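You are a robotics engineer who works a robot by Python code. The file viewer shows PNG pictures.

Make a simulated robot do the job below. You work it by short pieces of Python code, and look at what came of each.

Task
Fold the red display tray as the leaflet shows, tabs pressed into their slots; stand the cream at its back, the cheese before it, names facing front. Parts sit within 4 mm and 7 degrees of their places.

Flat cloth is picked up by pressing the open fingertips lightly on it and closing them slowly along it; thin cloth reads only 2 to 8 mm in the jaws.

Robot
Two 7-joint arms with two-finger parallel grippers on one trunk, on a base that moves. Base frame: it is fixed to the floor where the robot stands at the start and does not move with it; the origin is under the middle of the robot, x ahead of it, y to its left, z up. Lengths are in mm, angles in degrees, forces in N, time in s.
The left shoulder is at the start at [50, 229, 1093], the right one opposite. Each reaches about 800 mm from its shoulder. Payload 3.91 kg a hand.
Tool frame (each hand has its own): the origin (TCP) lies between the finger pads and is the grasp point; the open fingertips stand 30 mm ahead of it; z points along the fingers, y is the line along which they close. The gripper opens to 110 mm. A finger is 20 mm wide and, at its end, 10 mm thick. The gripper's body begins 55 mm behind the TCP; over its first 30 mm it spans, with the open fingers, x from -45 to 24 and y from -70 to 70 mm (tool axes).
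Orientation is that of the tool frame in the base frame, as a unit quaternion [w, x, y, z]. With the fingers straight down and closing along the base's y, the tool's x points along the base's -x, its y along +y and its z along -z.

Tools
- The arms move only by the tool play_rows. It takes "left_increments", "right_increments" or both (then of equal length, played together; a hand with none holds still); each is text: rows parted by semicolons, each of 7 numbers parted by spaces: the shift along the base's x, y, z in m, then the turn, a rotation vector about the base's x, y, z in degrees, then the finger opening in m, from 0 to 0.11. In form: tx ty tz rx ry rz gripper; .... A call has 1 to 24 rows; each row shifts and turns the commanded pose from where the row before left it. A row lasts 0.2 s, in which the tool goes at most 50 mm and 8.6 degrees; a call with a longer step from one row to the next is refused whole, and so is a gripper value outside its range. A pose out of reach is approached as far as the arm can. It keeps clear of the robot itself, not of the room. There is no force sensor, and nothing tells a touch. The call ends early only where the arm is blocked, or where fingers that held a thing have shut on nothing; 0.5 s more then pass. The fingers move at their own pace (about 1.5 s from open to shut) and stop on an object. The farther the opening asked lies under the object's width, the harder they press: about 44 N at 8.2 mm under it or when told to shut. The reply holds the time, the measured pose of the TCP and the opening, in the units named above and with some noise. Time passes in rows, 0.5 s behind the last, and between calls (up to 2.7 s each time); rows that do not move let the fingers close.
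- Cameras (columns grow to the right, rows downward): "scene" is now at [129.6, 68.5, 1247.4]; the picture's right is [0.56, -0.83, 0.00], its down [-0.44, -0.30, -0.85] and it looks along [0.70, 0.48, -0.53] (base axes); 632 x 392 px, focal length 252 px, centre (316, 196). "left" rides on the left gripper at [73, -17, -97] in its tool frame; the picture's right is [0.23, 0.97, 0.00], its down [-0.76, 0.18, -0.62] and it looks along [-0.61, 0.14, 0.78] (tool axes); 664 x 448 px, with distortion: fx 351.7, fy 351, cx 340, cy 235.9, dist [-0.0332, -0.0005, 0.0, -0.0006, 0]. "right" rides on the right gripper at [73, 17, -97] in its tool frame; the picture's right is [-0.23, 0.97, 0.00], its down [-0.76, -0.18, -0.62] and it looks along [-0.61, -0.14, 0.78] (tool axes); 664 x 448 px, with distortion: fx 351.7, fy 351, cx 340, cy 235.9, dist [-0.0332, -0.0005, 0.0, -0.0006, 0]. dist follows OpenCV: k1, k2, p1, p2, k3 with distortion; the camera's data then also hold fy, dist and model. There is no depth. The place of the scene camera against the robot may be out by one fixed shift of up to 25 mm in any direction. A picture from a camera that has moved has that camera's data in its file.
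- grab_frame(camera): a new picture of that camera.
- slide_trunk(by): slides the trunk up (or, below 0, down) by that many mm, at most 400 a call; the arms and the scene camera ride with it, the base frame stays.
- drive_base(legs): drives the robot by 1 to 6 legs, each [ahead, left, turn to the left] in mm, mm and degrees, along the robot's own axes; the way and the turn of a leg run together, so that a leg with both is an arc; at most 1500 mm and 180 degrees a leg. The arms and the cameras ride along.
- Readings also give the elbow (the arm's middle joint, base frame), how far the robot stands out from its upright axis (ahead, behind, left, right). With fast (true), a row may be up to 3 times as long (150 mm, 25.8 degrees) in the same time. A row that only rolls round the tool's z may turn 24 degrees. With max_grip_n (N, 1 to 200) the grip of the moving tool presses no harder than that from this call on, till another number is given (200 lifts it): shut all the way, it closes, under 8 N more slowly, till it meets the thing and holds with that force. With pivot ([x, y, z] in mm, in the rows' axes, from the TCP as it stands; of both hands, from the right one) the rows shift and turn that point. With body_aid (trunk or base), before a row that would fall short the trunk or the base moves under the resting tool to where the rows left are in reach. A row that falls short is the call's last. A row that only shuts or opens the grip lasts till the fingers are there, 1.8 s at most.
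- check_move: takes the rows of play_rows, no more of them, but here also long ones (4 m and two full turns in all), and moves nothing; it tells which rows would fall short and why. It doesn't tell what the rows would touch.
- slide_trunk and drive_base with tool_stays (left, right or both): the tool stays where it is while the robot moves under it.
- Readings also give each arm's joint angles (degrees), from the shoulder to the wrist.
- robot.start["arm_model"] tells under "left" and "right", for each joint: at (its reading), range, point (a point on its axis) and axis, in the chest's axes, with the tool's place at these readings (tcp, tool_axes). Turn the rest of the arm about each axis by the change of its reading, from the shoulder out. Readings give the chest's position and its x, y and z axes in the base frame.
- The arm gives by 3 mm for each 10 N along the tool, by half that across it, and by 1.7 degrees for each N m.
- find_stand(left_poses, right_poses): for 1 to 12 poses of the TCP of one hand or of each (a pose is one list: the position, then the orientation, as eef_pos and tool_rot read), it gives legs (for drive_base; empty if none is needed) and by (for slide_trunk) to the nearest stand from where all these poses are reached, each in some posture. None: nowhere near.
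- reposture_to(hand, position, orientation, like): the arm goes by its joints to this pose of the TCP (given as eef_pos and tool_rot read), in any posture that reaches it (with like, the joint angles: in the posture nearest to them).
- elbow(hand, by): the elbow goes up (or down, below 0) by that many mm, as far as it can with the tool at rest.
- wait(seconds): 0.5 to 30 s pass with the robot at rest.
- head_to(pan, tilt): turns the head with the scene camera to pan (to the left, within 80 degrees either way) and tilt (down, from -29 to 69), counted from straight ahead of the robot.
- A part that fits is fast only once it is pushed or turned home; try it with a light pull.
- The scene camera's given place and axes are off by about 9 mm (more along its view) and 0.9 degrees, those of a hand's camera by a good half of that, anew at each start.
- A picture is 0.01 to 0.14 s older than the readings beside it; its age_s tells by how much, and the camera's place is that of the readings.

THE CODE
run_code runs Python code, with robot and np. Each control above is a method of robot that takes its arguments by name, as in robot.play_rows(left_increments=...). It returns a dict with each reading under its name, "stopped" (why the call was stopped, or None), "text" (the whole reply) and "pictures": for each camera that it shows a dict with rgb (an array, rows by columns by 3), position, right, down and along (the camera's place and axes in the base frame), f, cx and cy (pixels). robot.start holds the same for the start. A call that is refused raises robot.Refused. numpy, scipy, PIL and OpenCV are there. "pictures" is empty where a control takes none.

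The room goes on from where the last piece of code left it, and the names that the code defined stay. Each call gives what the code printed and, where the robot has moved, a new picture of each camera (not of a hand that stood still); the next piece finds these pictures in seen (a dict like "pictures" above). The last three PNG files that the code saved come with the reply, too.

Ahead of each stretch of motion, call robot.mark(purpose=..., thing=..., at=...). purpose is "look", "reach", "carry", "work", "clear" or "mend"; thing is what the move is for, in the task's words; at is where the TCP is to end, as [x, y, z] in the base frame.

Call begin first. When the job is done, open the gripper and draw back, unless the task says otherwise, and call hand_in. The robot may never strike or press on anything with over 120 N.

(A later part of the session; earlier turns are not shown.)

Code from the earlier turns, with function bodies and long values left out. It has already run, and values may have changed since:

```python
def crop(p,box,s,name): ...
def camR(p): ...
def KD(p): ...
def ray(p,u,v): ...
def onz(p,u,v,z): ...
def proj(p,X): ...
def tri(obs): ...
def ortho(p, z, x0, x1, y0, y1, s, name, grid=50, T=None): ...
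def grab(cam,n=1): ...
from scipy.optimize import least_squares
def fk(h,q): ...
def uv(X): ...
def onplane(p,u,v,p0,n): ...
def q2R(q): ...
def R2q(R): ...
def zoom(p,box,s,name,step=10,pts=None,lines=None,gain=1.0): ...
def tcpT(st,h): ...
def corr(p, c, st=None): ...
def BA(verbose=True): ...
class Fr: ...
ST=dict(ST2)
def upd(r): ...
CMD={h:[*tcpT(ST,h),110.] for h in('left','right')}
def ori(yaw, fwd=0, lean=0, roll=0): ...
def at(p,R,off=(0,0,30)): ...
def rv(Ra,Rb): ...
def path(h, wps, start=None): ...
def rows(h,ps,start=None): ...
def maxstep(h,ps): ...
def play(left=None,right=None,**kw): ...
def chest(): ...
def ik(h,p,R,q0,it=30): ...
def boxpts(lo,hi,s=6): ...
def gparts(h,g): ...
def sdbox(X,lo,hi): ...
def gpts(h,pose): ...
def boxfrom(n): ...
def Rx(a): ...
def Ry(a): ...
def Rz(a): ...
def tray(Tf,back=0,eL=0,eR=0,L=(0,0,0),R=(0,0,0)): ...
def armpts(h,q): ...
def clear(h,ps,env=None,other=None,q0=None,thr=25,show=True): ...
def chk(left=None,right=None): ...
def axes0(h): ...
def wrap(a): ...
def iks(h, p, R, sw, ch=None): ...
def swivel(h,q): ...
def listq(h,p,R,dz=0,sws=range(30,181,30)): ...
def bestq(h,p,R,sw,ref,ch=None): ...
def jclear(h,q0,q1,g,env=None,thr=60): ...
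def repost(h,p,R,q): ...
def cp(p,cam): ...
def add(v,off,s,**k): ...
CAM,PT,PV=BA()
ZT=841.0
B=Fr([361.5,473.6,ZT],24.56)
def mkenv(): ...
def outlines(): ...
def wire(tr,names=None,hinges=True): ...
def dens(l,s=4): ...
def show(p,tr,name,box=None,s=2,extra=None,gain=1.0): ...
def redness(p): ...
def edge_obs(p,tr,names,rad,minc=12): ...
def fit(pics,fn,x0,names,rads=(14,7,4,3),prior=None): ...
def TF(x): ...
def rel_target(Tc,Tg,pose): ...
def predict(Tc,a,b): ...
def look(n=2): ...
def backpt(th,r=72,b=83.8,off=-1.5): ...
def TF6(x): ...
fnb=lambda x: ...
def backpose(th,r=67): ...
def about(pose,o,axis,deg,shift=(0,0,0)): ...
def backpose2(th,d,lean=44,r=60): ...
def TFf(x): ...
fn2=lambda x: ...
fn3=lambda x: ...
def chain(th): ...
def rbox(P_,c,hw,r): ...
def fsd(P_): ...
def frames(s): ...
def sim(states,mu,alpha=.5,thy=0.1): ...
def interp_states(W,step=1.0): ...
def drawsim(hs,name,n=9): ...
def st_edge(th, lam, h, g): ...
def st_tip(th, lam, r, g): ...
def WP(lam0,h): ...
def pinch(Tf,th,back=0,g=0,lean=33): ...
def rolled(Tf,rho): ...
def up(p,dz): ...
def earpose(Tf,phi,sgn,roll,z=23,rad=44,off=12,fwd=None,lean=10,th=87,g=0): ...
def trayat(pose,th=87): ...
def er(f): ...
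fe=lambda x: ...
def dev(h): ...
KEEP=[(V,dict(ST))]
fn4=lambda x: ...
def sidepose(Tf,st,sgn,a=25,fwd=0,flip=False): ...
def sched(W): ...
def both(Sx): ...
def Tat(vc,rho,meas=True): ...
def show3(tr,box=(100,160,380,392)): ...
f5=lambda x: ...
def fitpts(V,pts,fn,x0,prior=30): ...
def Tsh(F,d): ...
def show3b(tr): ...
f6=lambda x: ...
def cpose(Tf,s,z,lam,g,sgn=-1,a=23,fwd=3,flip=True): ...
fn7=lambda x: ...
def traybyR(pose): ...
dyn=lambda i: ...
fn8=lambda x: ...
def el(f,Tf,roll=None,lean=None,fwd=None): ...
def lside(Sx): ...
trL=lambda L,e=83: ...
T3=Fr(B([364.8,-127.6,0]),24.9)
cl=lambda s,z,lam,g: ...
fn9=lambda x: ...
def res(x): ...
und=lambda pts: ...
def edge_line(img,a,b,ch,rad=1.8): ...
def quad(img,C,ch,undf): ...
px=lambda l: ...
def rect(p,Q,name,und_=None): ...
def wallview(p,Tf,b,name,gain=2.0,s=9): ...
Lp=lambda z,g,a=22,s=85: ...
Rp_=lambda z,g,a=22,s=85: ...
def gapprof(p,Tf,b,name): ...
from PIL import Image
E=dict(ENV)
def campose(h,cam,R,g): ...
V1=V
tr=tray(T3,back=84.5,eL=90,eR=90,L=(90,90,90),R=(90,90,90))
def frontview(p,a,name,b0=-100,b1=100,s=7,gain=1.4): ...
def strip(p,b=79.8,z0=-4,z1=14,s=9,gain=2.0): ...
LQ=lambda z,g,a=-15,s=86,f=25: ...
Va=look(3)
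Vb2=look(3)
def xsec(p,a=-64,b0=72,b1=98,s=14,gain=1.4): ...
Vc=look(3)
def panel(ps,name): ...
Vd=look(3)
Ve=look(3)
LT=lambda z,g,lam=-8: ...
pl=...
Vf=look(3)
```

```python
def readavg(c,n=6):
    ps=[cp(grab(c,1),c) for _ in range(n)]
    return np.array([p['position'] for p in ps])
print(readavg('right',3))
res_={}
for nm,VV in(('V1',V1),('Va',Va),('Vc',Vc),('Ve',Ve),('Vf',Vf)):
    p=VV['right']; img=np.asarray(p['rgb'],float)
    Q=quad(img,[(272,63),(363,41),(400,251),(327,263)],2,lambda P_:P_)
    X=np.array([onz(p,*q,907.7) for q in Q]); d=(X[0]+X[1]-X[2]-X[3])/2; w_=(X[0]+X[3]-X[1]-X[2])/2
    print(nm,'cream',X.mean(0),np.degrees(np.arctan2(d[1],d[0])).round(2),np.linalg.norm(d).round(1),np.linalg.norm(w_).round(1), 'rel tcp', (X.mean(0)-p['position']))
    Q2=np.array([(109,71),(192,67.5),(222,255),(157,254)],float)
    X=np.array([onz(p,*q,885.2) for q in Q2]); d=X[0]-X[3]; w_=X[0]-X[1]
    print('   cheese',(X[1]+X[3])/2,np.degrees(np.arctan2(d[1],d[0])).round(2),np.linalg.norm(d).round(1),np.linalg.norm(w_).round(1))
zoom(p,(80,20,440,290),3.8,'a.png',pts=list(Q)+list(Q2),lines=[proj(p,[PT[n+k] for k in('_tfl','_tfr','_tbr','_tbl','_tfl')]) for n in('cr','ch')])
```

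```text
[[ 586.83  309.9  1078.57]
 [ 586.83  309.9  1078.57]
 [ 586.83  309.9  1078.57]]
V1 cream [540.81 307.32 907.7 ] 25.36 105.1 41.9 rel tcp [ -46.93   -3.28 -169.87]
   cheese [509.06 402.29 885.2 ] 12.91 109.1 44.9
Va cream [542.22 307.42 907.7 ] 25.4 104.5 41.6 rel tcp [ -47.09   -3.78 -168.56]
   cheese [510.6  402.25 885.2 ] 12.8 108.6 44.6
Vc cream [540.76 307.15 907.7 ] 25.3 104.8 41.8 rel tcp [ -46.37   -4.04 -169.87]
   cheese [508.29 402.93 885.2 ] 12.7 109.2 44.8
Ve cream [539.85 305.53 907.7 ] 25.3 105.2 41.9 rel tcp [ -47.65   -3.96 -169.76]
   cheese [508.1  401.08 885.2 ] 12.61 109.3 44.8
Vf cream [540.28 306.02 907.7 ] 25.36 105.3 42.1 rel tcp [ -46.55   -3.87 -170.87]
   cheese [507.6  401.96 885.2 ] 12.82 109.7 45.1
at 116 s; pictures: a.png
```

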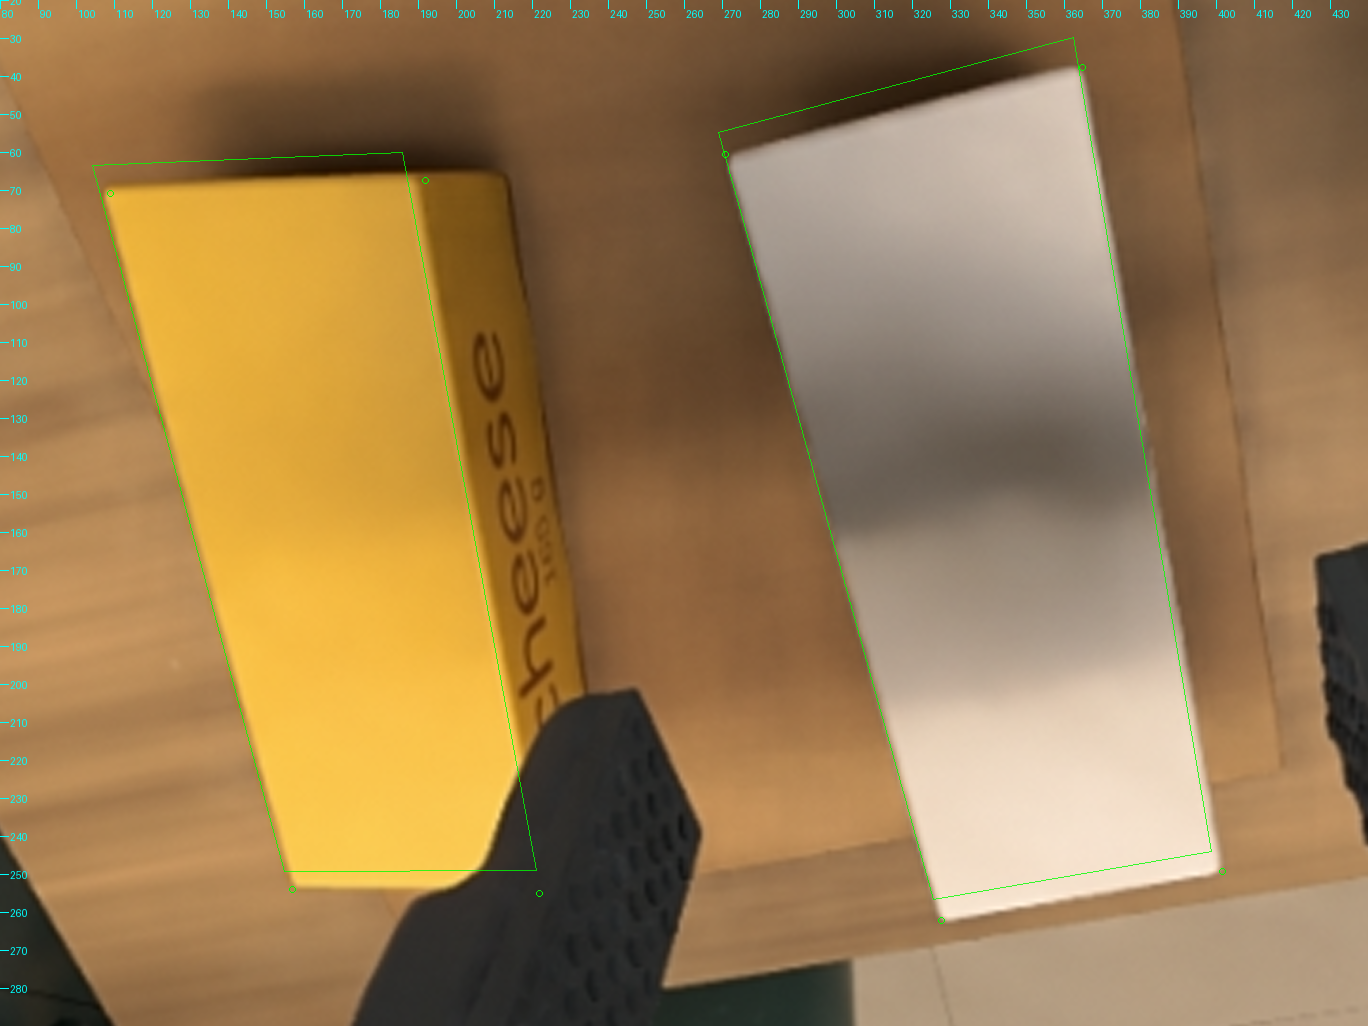

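```python
CR=np.array([541.2,306.9,907.7]); CH=np.array([509.0,402.4,885.2]); aCR=25.3; aCH=12.9
Rg=ori(aCR,fwd=12,roll=180); G=[at(CR+[0,0,-20],Rg),Rg,62]
L2=campose('left',[-165,290,185],T3.R@ori(-66,fwd=33),100); print(T3.inv(L2[0]),B.inv(L2[0]))
PL=path('left',[(*LT(72,0),3),(*L2,8)])
PR=[list(CMD['right'])]*6+path('right',[(*G,5)])
ql=clear('left',PL,env=E,other=PR,thr=40); qr=clear('right',PR,env=E,other=PL,thr=40)
def carrypath(G,c0,a0,c1,a1,zhi,n=(3,5,4),g=0,zend=None,via=None):
    # c0,c1: top centre of the box now / at the end ; turn a0->a1 about z
    def pose(c,a): Rr=Rz(a-a0); return [c+Rr@(G[0]-c0),Rr@G[1],g]
    m=(c0+c1)/2 if via is None else via; m=np.array([m[0],m[1],zhi])
    return path('right',[(*pose(c0+[0,0,38]+0.04*(m-c0)*[1,1,0],a0+1),n[0]),(*pose(m,a0+(a1-a0)*.5),n[1]),(*pose(c1,a1),n[2])],start=[G[0],G[1],g]),pose
hov=T3([16,0,59.2+38])
PC,poseCR=carrypath(G,CR,aCR,hov,24.9+90,ZT+128,n=(3,6,6),via=T3([-140,-30,0]))
E2={k:v for k,v in E.items() if k!='cr'}
qc=clear('right',PC,env=E2,other=[L2],q0=qr[-1],thr=50)
PD=path('right',[(*poseCR(T3([31.8,0,59.2+14]),114.9),3),(*poseCR(T3([31.8,0,59.2]),114.9),3)],start=PC[-1])
clear('right',PD,env=E2,other=[L2],q0=qc[-1],thr=50)
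def boxclear(ps,G,c0,a0,dims,env):
    g=np.array([[x,y,z] for x in np.linspace(-.5,.5,12) for y in np.linspace(-.5,.5,5) for z in np.linspace(-1,0,5)])*dims
    loc=((g@Rz(a0).T+c0)-G[0])@G[1]; best={}
    for i,p in enumerate(ps):
        X=p[0]+loc@p[1].T
        for k,(o,R,lo,hi) in env.items():
            d=sdbox((X-o)@R,lo,hi).min()
            if d<30 and d<best.get(k,(99,))[0]: best[k]=(round(float(d),1),i)
    print('box',best)
boxclear(PC,G,CR,aCR,[105,42,56.3],E2)
for p in PC: print(T3.inv(p[0]).round(),end=' ')
chk(left=PL); chk(right=PR[6:]+PC+PD)
```

```text
[-103.08  192.72  143.41] [260.58  64.51 143.41]
left steps [29.1  8.4] ikerr 0.1 q end [ 64.5   61.31 -77.46 138.27  55.23 -65.15  37.51] 
  near: {('finger', 'earL'): (11.3, 0), ('finger', 'sideL'): (2.0, 0), ('finger', 'spineL'): (-0.2, 0), ('finger', 'innerL'): (0.6, 0)}
right steps [15.1  0. ] ikerr 0.2 q end [ 102.64   56.38 -128.91  135.56 -117.47   59.1    60.98] 
  near: {('finger', 'leaf'): (33.5, 9), ('cam', 'leaf'): (32.5, 10), ('finger', 'cr'): (10.1, 10), ('finger', 'ch'): (37.6, 10), ('body', 'leaf'): (28.9, 10), ('finger', 'board'): (33.6, 10), ('body2', 'leaf'): (38.3, 10)}
right steps [45.7  7.5] ikerr 0.2 q end [  89.17    3.28 -105.71   49.87  -68.62   73.43  -71.53] 
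  near: {('finger', 'board'): (49.0, 0), ('body', 'leaf'): (31.3, 6), ('body2', 'leaf'): (42.6, 6), ('cam', 'leaf'): (33.4, 0), ('arm', 'leaf'): (40.0, 13), ('finger', 'back'): (44.7, 14), ('body', 'back'): (45.8, 14)}
right steps [318.9  89.8] ikerr 0.2 q end [  83.83   -2.88 -106.05   36.69  -68.79   72.97  -78.22] 
  near: {('finger', 'back'): (25.4, 5), ('body', 'back'): (8.1, 5), ('arm', 'leaf'): (43.8, 0), ('finger', 'base'): (34.1, 5), ('finger', 'bench'): (37.1, 5), ('body2', 'back'): (37.2, 5)}
box {'bench': (25.8, 0), 'board': (14.8, 0), 'ch': (22.9, 5), 'sideR': (24.3, 11), 'spineR': (19.1, 11), 'innerR': (19.2, 11), 'spineL': (29.6, 14), 'innerL': (28.0, 14), 'earR': (27.6, 13)}
[-277.  -97.   91.] [-275.  -96.  105.] [-272.  -95.  114.] [-264.  -90.  120.] [-247.  -81.  126.] [-224.  -69.  130.] [-197.  -56.  134.] [-170.  -44.  136.] [-144.  -34.  137.] [-120.  -27.  136.] [-95. -21. 134.] [-69. -16. 129.] [-41. -12. 123.] [-13.  -9. 116.] [ 16.  -6. 107.] every row is in reach
every row is in reach
at 116 s; pictures: scene
```

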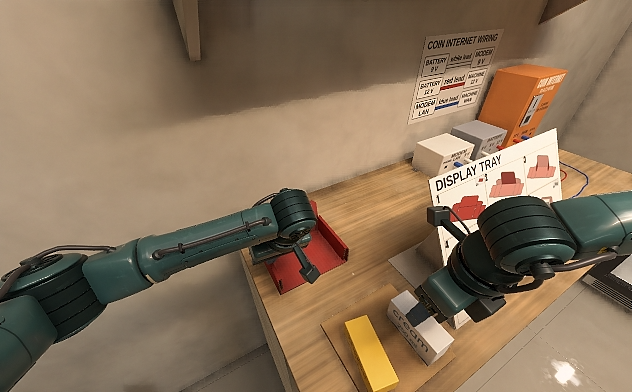

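```python
robot.mark(purpose='reach',thing='cream',at=[float(x) for x in G[0]])
play(left=PL,right=PR)
Vg=look(3)
print(dev('right'))
if dev('right')[0]<4: play(right=[[G[0],G[1],25]],max_grip_n=18)
Vh=look(3)
show(Vh['left'],tr,'a.png',box=(100,0,560,300),s=3,gain=1.3)
```

```text
left tcp [572.5 639.5 985.9] err [ 0.81 -1.08  1.49] [ 0.21 -0.11 -0.13] gap 99.8 q [64.2, 60.9, -76.4, 138.6, 55.3, -66.2, 37.5] elbow(bench) [249.13 454.69 289.4 ]
right tcp [534.4 302.7 916.7] err [-1.16 -1.53 -0.34] [-0.16  0.19  0.14] gap 63.4 q [98.3, 58.6, -123.5, 136.1, -117.5, 62.4, 59.1] elbow(bench) [-127.44 -443.67  375.4 ]
t 119.1 chest [201.4, 499.4, 1202.6] [("left joints allow a turn about the tool's z of", [220.0, -180.0]), ("right joints allow a turn about the tool's z of", [120.0, -240.0])]
(np.float64(1.9546887407335158), np.float64(0.28648850694727057))
left tcp [572.5 639.5 985.9] err [ 0.81 -1.08  1.49] [ 0.03 -0.17 -0.04] gap 99.8 q [64.2, 60.9, -76.4, 138.6, 55.3, -66.2, 37.6] elbow(bench) [249.13 454.69 289.4 ]
right tcp [535.3 302.4 917.3] err [-0.26 -1.83  0.26] [-0.05  0.22  0.15] gap 41.9 q [98.3, 58.5, -123.4, 136.0, -117.4, 62.3, 59.0] elbow(bench) [-127.44 -443.67  375.4 ]
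t 120.6 chest [201.5, 499.4, 1202.6] [("right joints allow a turn about the tool's z of", [120.0, -240.0])]
at 121 s; pictures: scene, right, left, a.png
```

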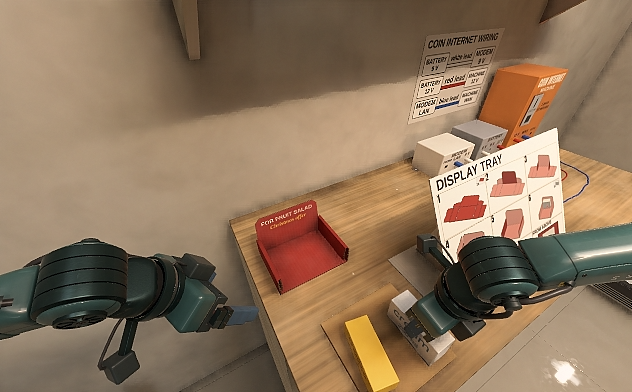

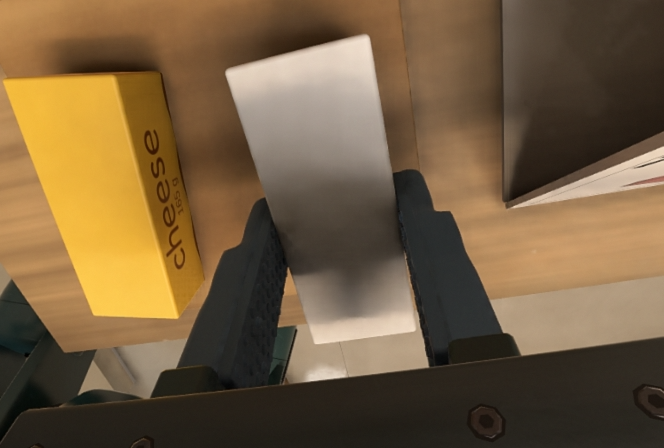

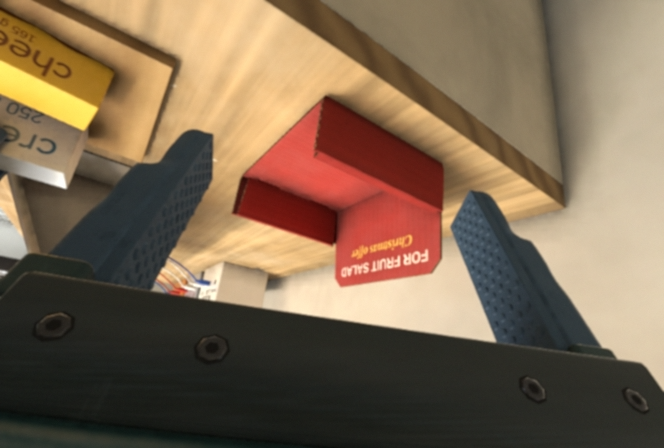

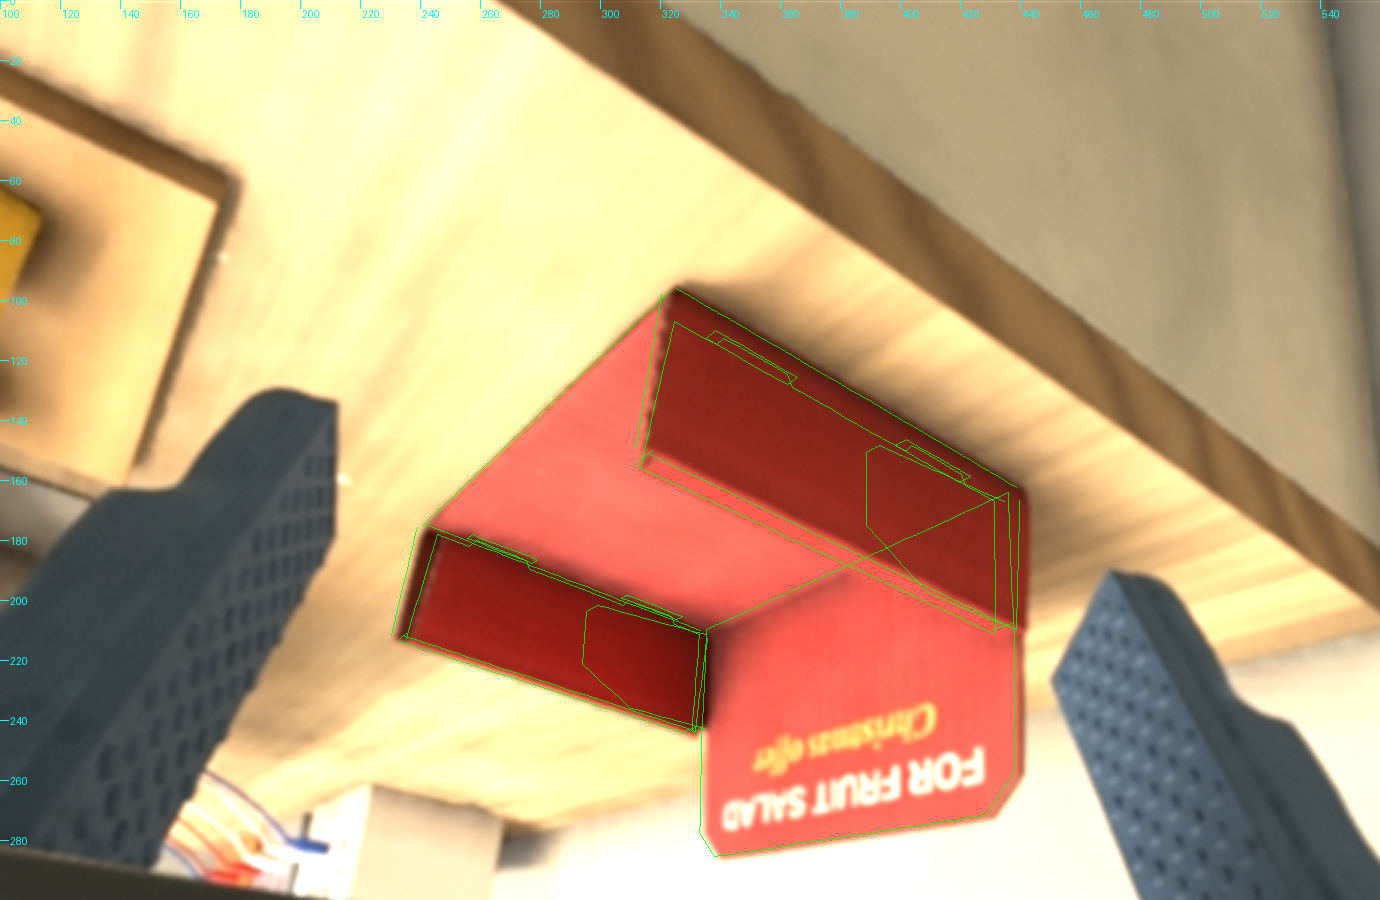

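```python
Lh=cp(grab('left',8),'left')
ims=[strip(p,b=-79.8,z0=-6,z1=16,gain=1.8) for p in(Lh,V1['left'],Ve['left'],Vd['left'],KEEP[2][0]['left'])]
Image.fromarray(np.vstack(ims)).save('a.png')
for c_ in('left','scene'):
    x=fit([Vh[c_]],fn9,[365,-127.6,24.9,0,84.5],['base','back'],rads=(5,3,3),prior=[2,2,1,.5,5])
frontview(V1['left'],-64.3,'b.png',b0=-100,b1=-60,s=12)
zoom(Lh,(220,150,350,260),9,'c.png',gain=1.8)
```

```text
fit [ 365.75 -127.06   25.32   -0.1    83.89] n [109] med 0.09
fit [ 364.41 -126.54   24.73   -0.05   83.95] n [124] med 0.15
at 121 s; pictures: a.png, b.png, c.png
```

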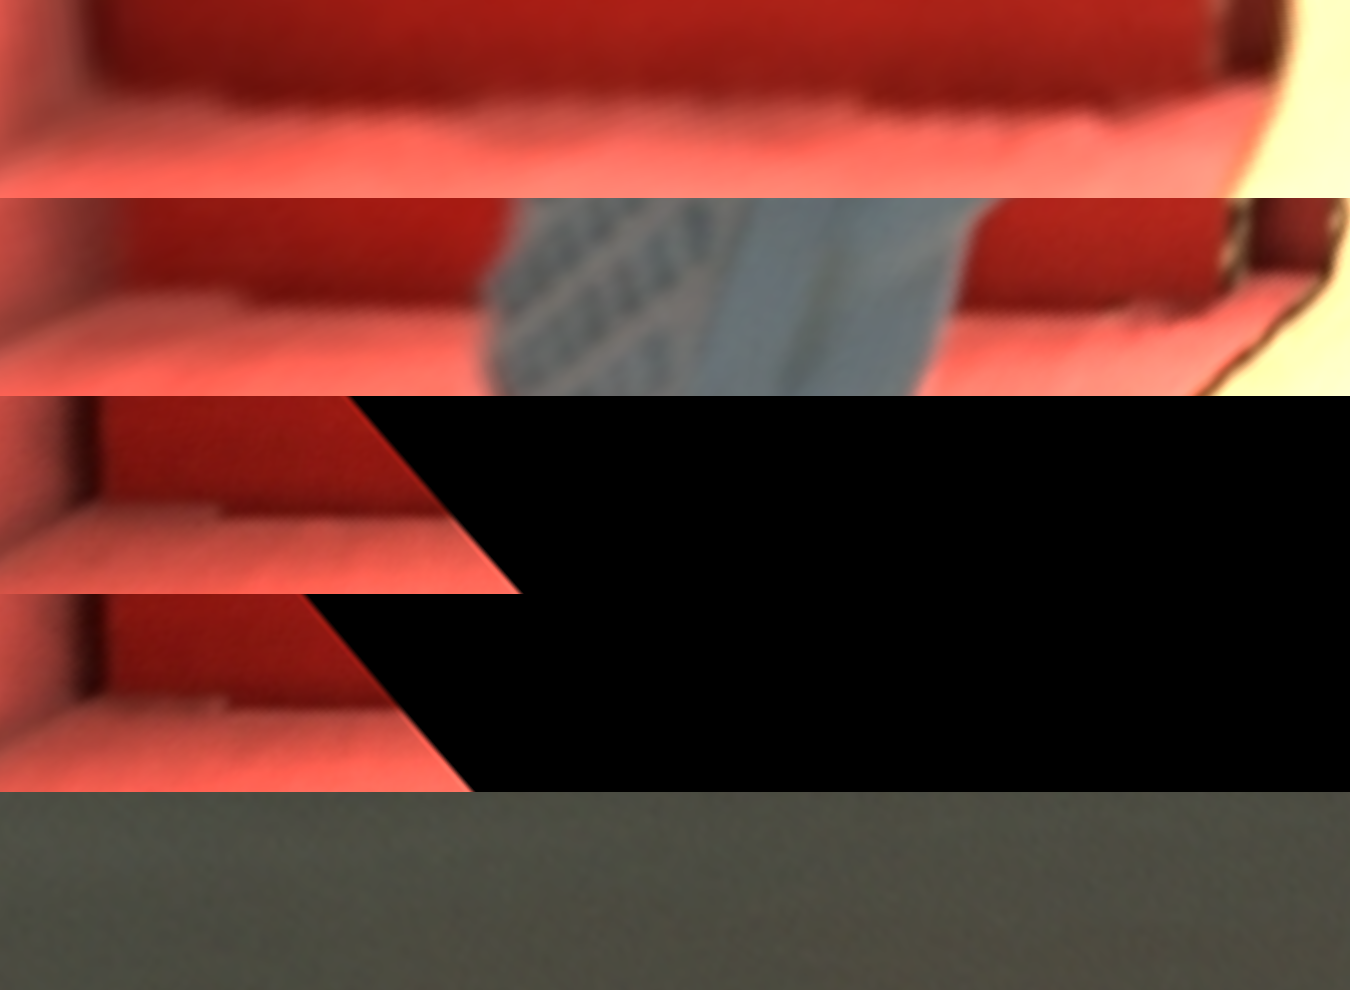

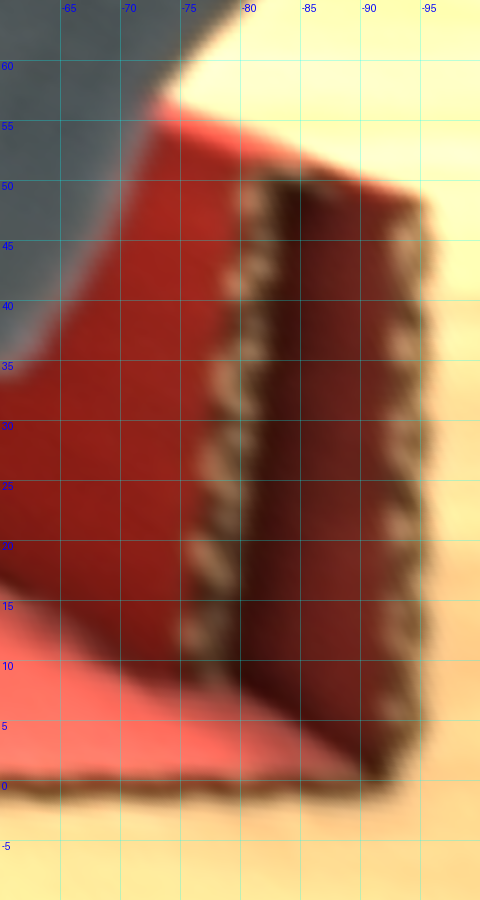

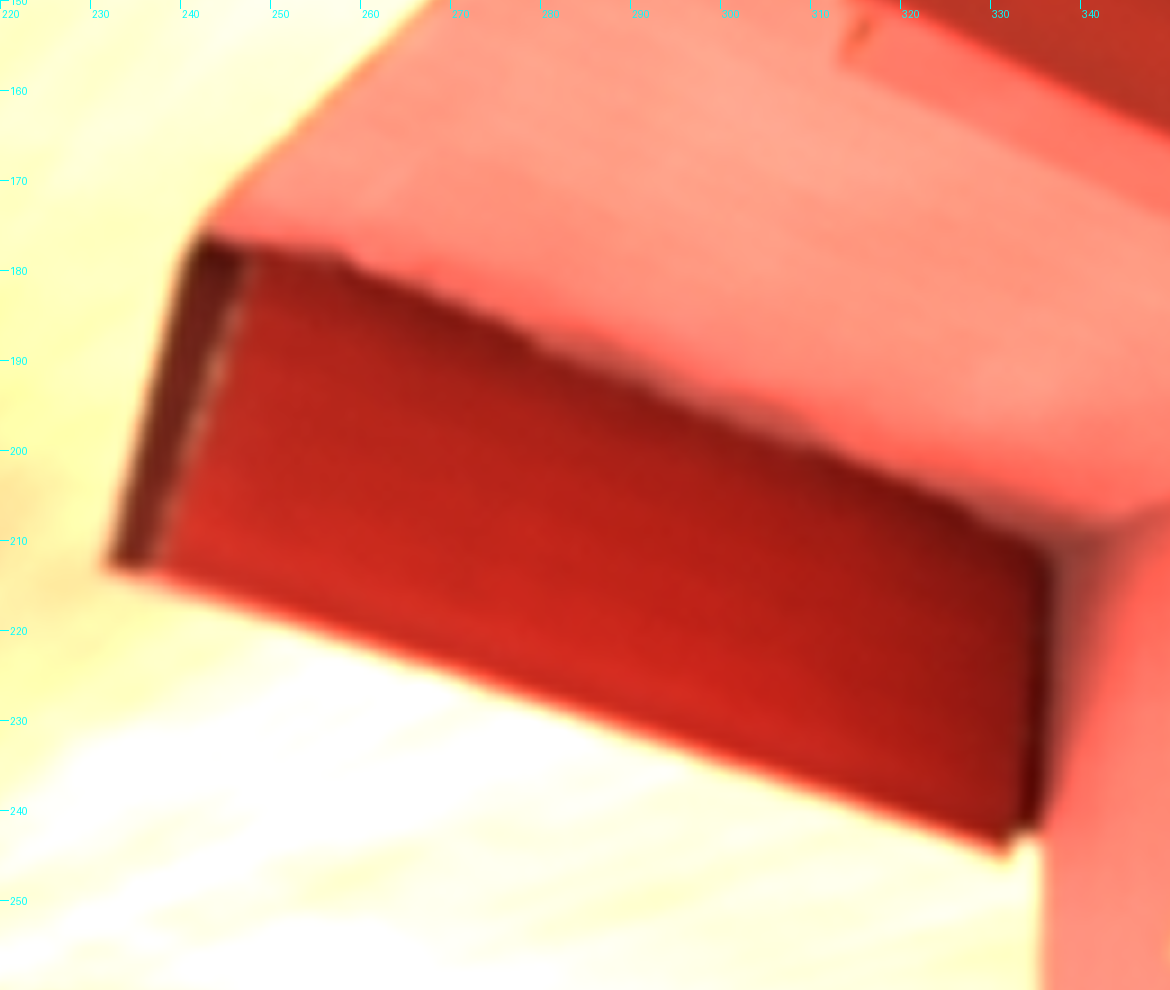

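```python
for p in PC: p[2]=25
robot.mark(purpose='carry',thing='cream',at=[float(x) for x in PD[-1][0]])
play(right=PC)
Vi=look(4); STi=dict(ST)
show(Vi['right'],tr,'a.png',s=2,gain=1.3)
```

```text
left tcp [572.4 639.1 986. ] err [ 0.71 -1.48  1.59] [ 0.27 -0.25 -0.08] gap 99.8 q [64.0, 60.8, -76.6, 138.5, 55.0, -66.1, 37.6] elbow(bench) [246.94 455.91 292.5 ]
right tcp [764.3 508.4 947. ] err [ 0.83 -1.85 -0.54] [ 0.26 -0.18 -0.04] gap 41.8 q [87.5, 4.2, -101.7, 50.6, -72.8, 74.9, -70.8] elbow(bench) [ 100.58 -268.06  343.4 ]
t 124.2 chest [202.3, 498.9, 1204.1] [("right joints allow a turn about the tool's z of", [250.0, -100.0])]
at 124 s; pictures: scene, right, a.png
```

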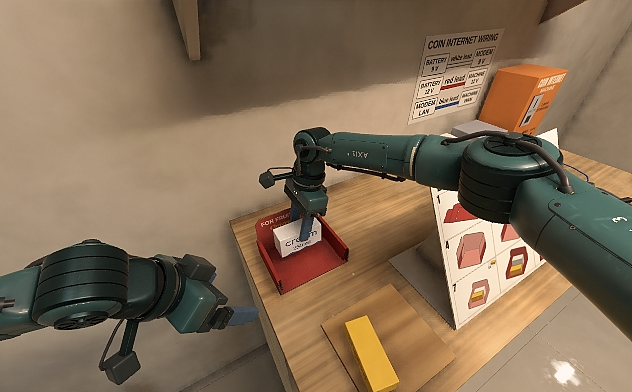

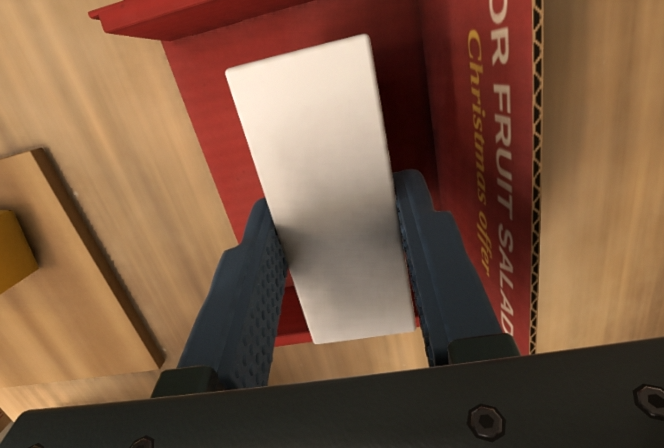

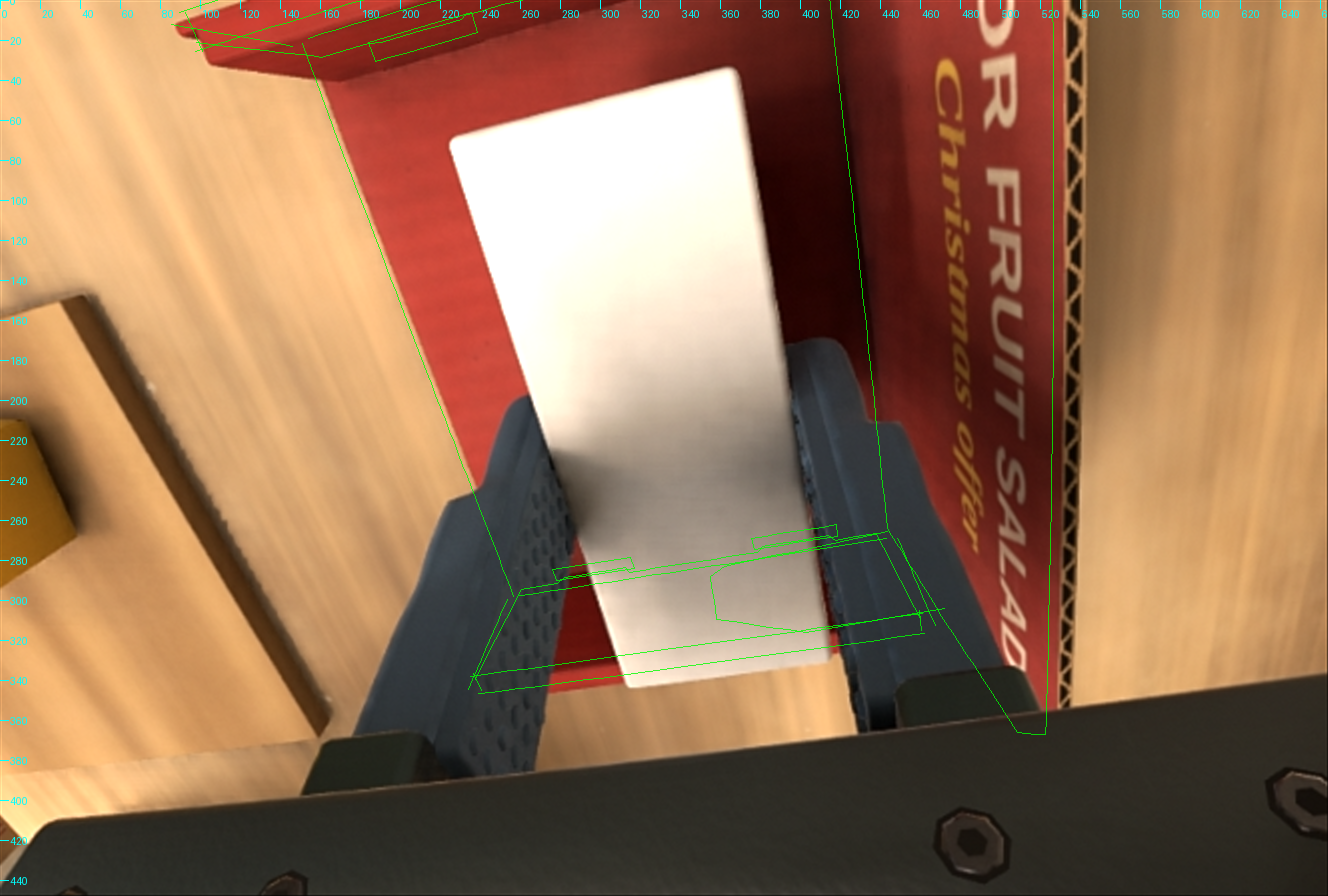

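```python
def boxfit(p,Q,dims,x0,fixtilt=False):
    # Q order: (+b,-a),(+b,+a),(-b,+a),(-b,-a) ; x=a,b,z,yaw,rx,ry in the tray frame
    l,w=dims; loc=np.array([[-w/2,l/2,0],[w/2,l/2,0],[w/2,-l/2,0],[-w/2,-l/2,0]])
    def f(x): return np.r_[(proj(p,T3(loc@(Rz(x[3])@Rx(x[4])@Ry(x[5])).T+x[:3]))-Q).ravel(),x[4:]/(0.05 if fixtilt else 2)]
    s=least_squares(f,list(x0)+[0,0,0]); print('box',s.x,'res',np.abs(s.fun[:8]).max().round(2)); return s.x
p=Vi['right']; img=np.asarray(p['rgb'],float)
Q=quad(img,[(225,69),(369,33),(417,331),(314,344)],2,lambda P_:P_); print(Q)
xb=boxfit(p,Q,(105,42),[16,0,97]); boxfit(p,Q,(105,42),[16,0,97],True)
t_=lambda p,u,v,z:T3.inv(onz(p,u,v,ZT+z))
e=edge_line(img,(165,45),(236,243),1,3); X=np.array([t_(p,*q,2.9) for q in e]); print('front edge',X[0],X[-1],np.degrees(np.arctan(np.polyfit(X[:,1],X[:,0],1)[0])))
e=edge_line(img,(276,347),(312,343),1,3); print('right outer top',np.mean([t_(p,*q,51) for q in e],0))
print('left top front corner',t_(p,88,13,51.5),'inner bottom',t_(p,170,40,2.9),t_(p,240,20,2.9))
zoom(p,(70,0,330,90),5,'a.png',gain=2); zoom(p,(260,260,440,360),7,'b.png',gain=2.5)
def bw(x,dims,hh):
    l,w=dims; R=Rz(x[3]); P_=lambda z:T3(np.array([[-w/2,l/2,z],[w/2,l/2,z],[w/2,-l/2,z],[-w/2,-l/2,z],[-w/2,l/2,z]])@R.T+x[:3])
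    A,C=P_(0),P_(-hh); return [A,C]+[np.array([A[i],C[i]]) for i in range(4)]
show(Vi['left'],tr,'c.png',box=(200,70,480,320),s=4,extra=bw(xb,(105,42),56.3))
```

```text
[[222.88  68.95]
 [368.77  31.81]
 [416.67 330.62]
 [313.56 344.44]]
box [16.61 -0.15 96.88  0.05  0.23 -0.01] res 0.14
box [16.59 -0.12 96.76  0.08  0.    0.  ] res 0.25
front edge [-65.2   61.42   2.9 ] [-65.12 -20.95   2.9 ] -0.17656602850216901
right outer top [-31.63 -91.47  51.  ]
left top front corner [-66.18  86.75  51.5 ] inner bottom [-60.06  77.82   2.9 ] [-20.94  77.92   2.9 ]
at 124 s; pictures: a.png, b.png, c.png
```

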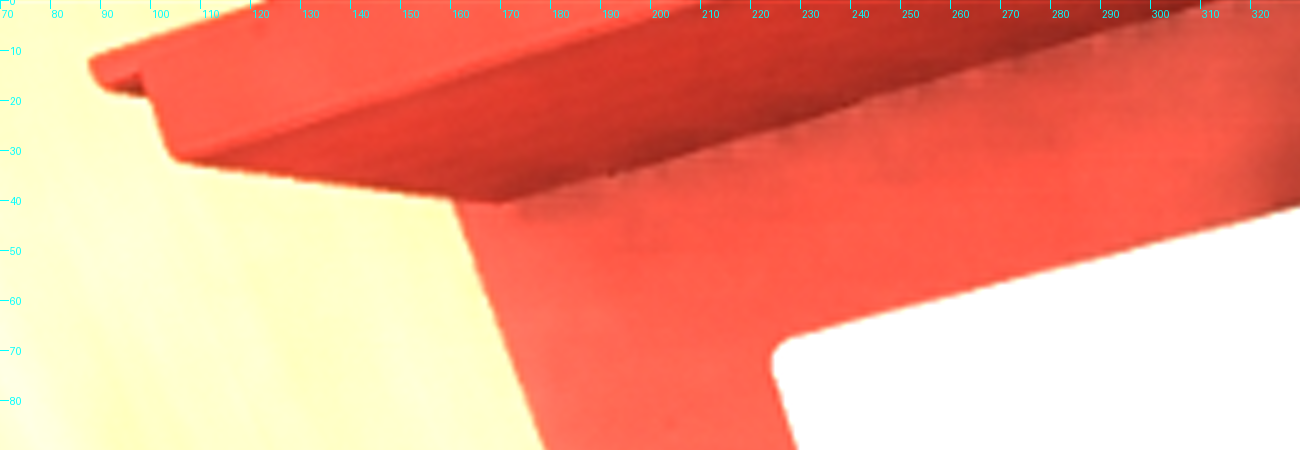

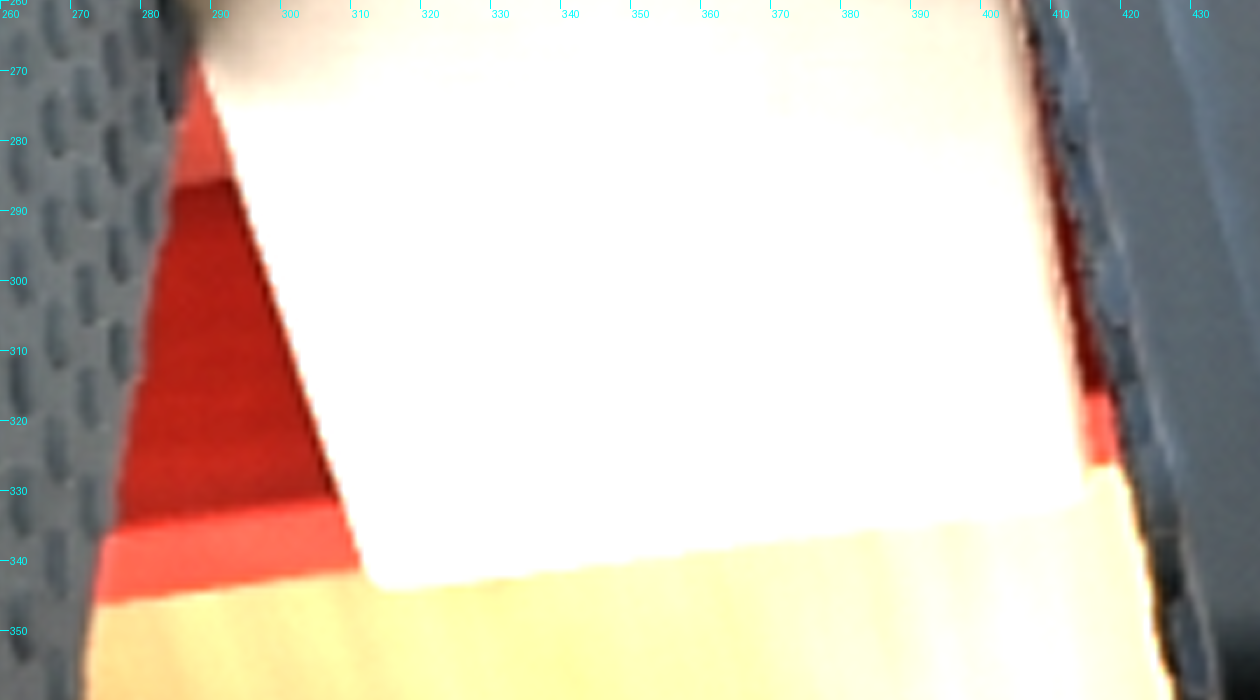

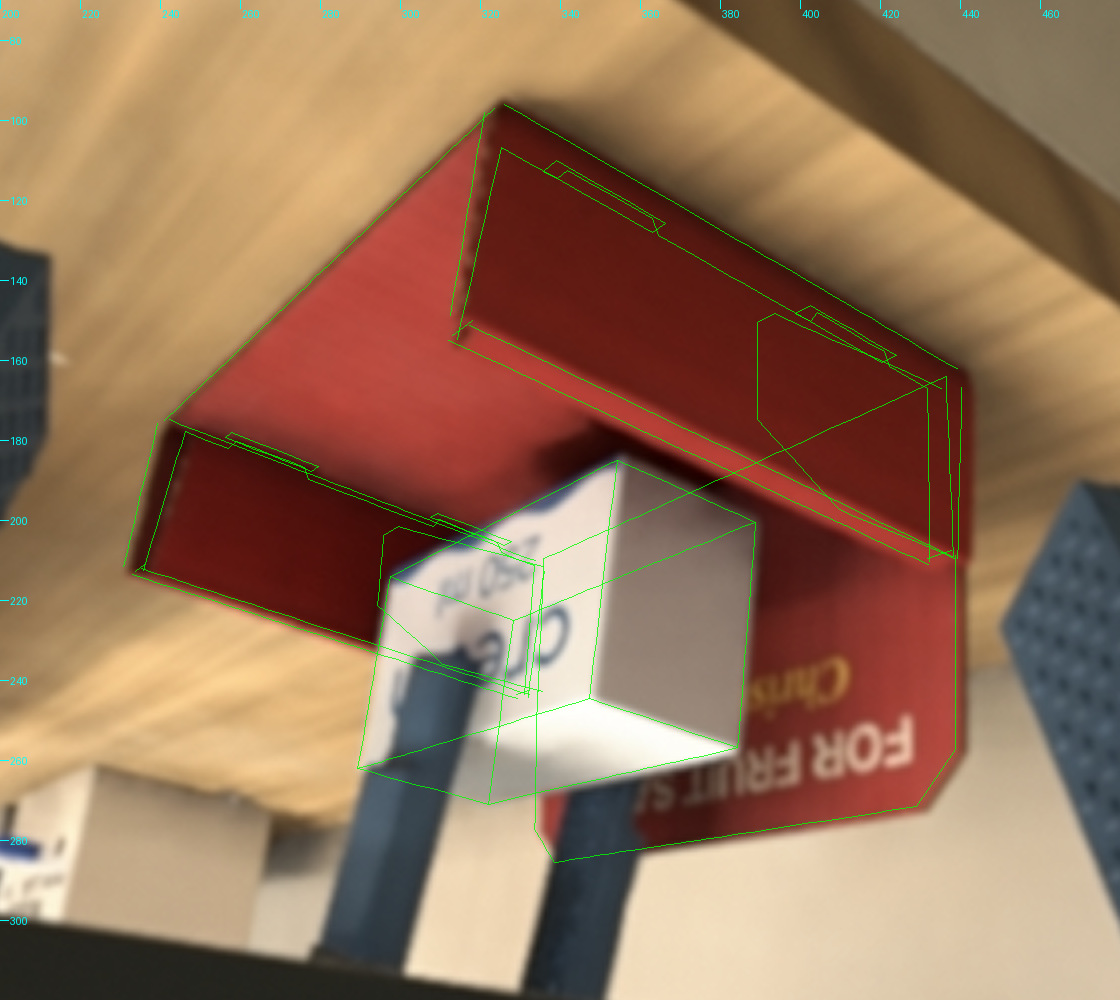

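```python
print('right floor line',t_(p,288,286,2.9))
c0=list(CMD['right'])
mv=lambda d,g=25:(c0[0]+T3.R@np.array(d,float),Rz(0.1)@c0[1],g)
PD=path('right',[(*mv([16.3,-1.1,-24]),3),(*mv([16.3,-1.1,-38.8]),4)])
play(right=PD)
Vj=look(4)
def measure(p,Q0,ch,dims,x0,fe,lw=None):
    img=np.asarray(p['rgb'],float)
    Q=quad(img,Q0,ch,lambda P_:P_); xb=boxfit(p,Q,dims,x0)
    a_,b_=proj(p,T3(np.array([[-66,fe[0],2.9],[-66,fe[1],2.9]])))
    e=edge_line(img,a_,b_,1,6); X=np.array([t_(p,*q,2.9) for q in e]); print('front edge',np.median(X[:,0]).round(2),X[:,0].std().round(2),np.degrees(np.arctan(np.polyfit(X[:,1],X[:,0],1)[0])).round(2))
    return xb
xb=measure(Vj['right'],[(225,69),(369,33),(417,331),(314,344)],2,(105,42),[32,0,59],(55,-30))
show(Vj['right'],tr,'a.png',s=2,gain=1.5)
show(Vj['left'],tr,'c.png',box=(200,70,480,320),s=4,extra=bw(xb,(105,42),56.3))
```

```text
right floor line [-41.4  -81.84   2.9 ]
left tcp [572.3 639.5 986.1] err [ 0.61 -1.08  1.69] [ 0.27 -0.25 -0.08] gap 99.8 q [64.0, 60.9, -76.6, 138.5, 55.0, -66.1, 37.6] elbow(bench) [247.37 454.94 291.7 ]
right tcp [779.6 515.5 910.6] err [ 0.88 -0.62  1.86] [-0.09 -0.1  -0.05] gap 41.8 q [82.7, -2.1, -101.9, 37.2, -73.2, 74.3, -77.6] elbow(bench) [ 110.48 -235.09  321.8 ]
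t 125.8 chest [202.0, 499.2, 1204.2] [("right joints allow a turn about the tool's z of", [250.0, -90.0])]
box [31.62 -1.97 60.1  -0.1  -0.16  0.06] res 0.27
front edge -66.84 0.05 0.06
at 126 s; pictures: scene, right, a.png, c.png
```

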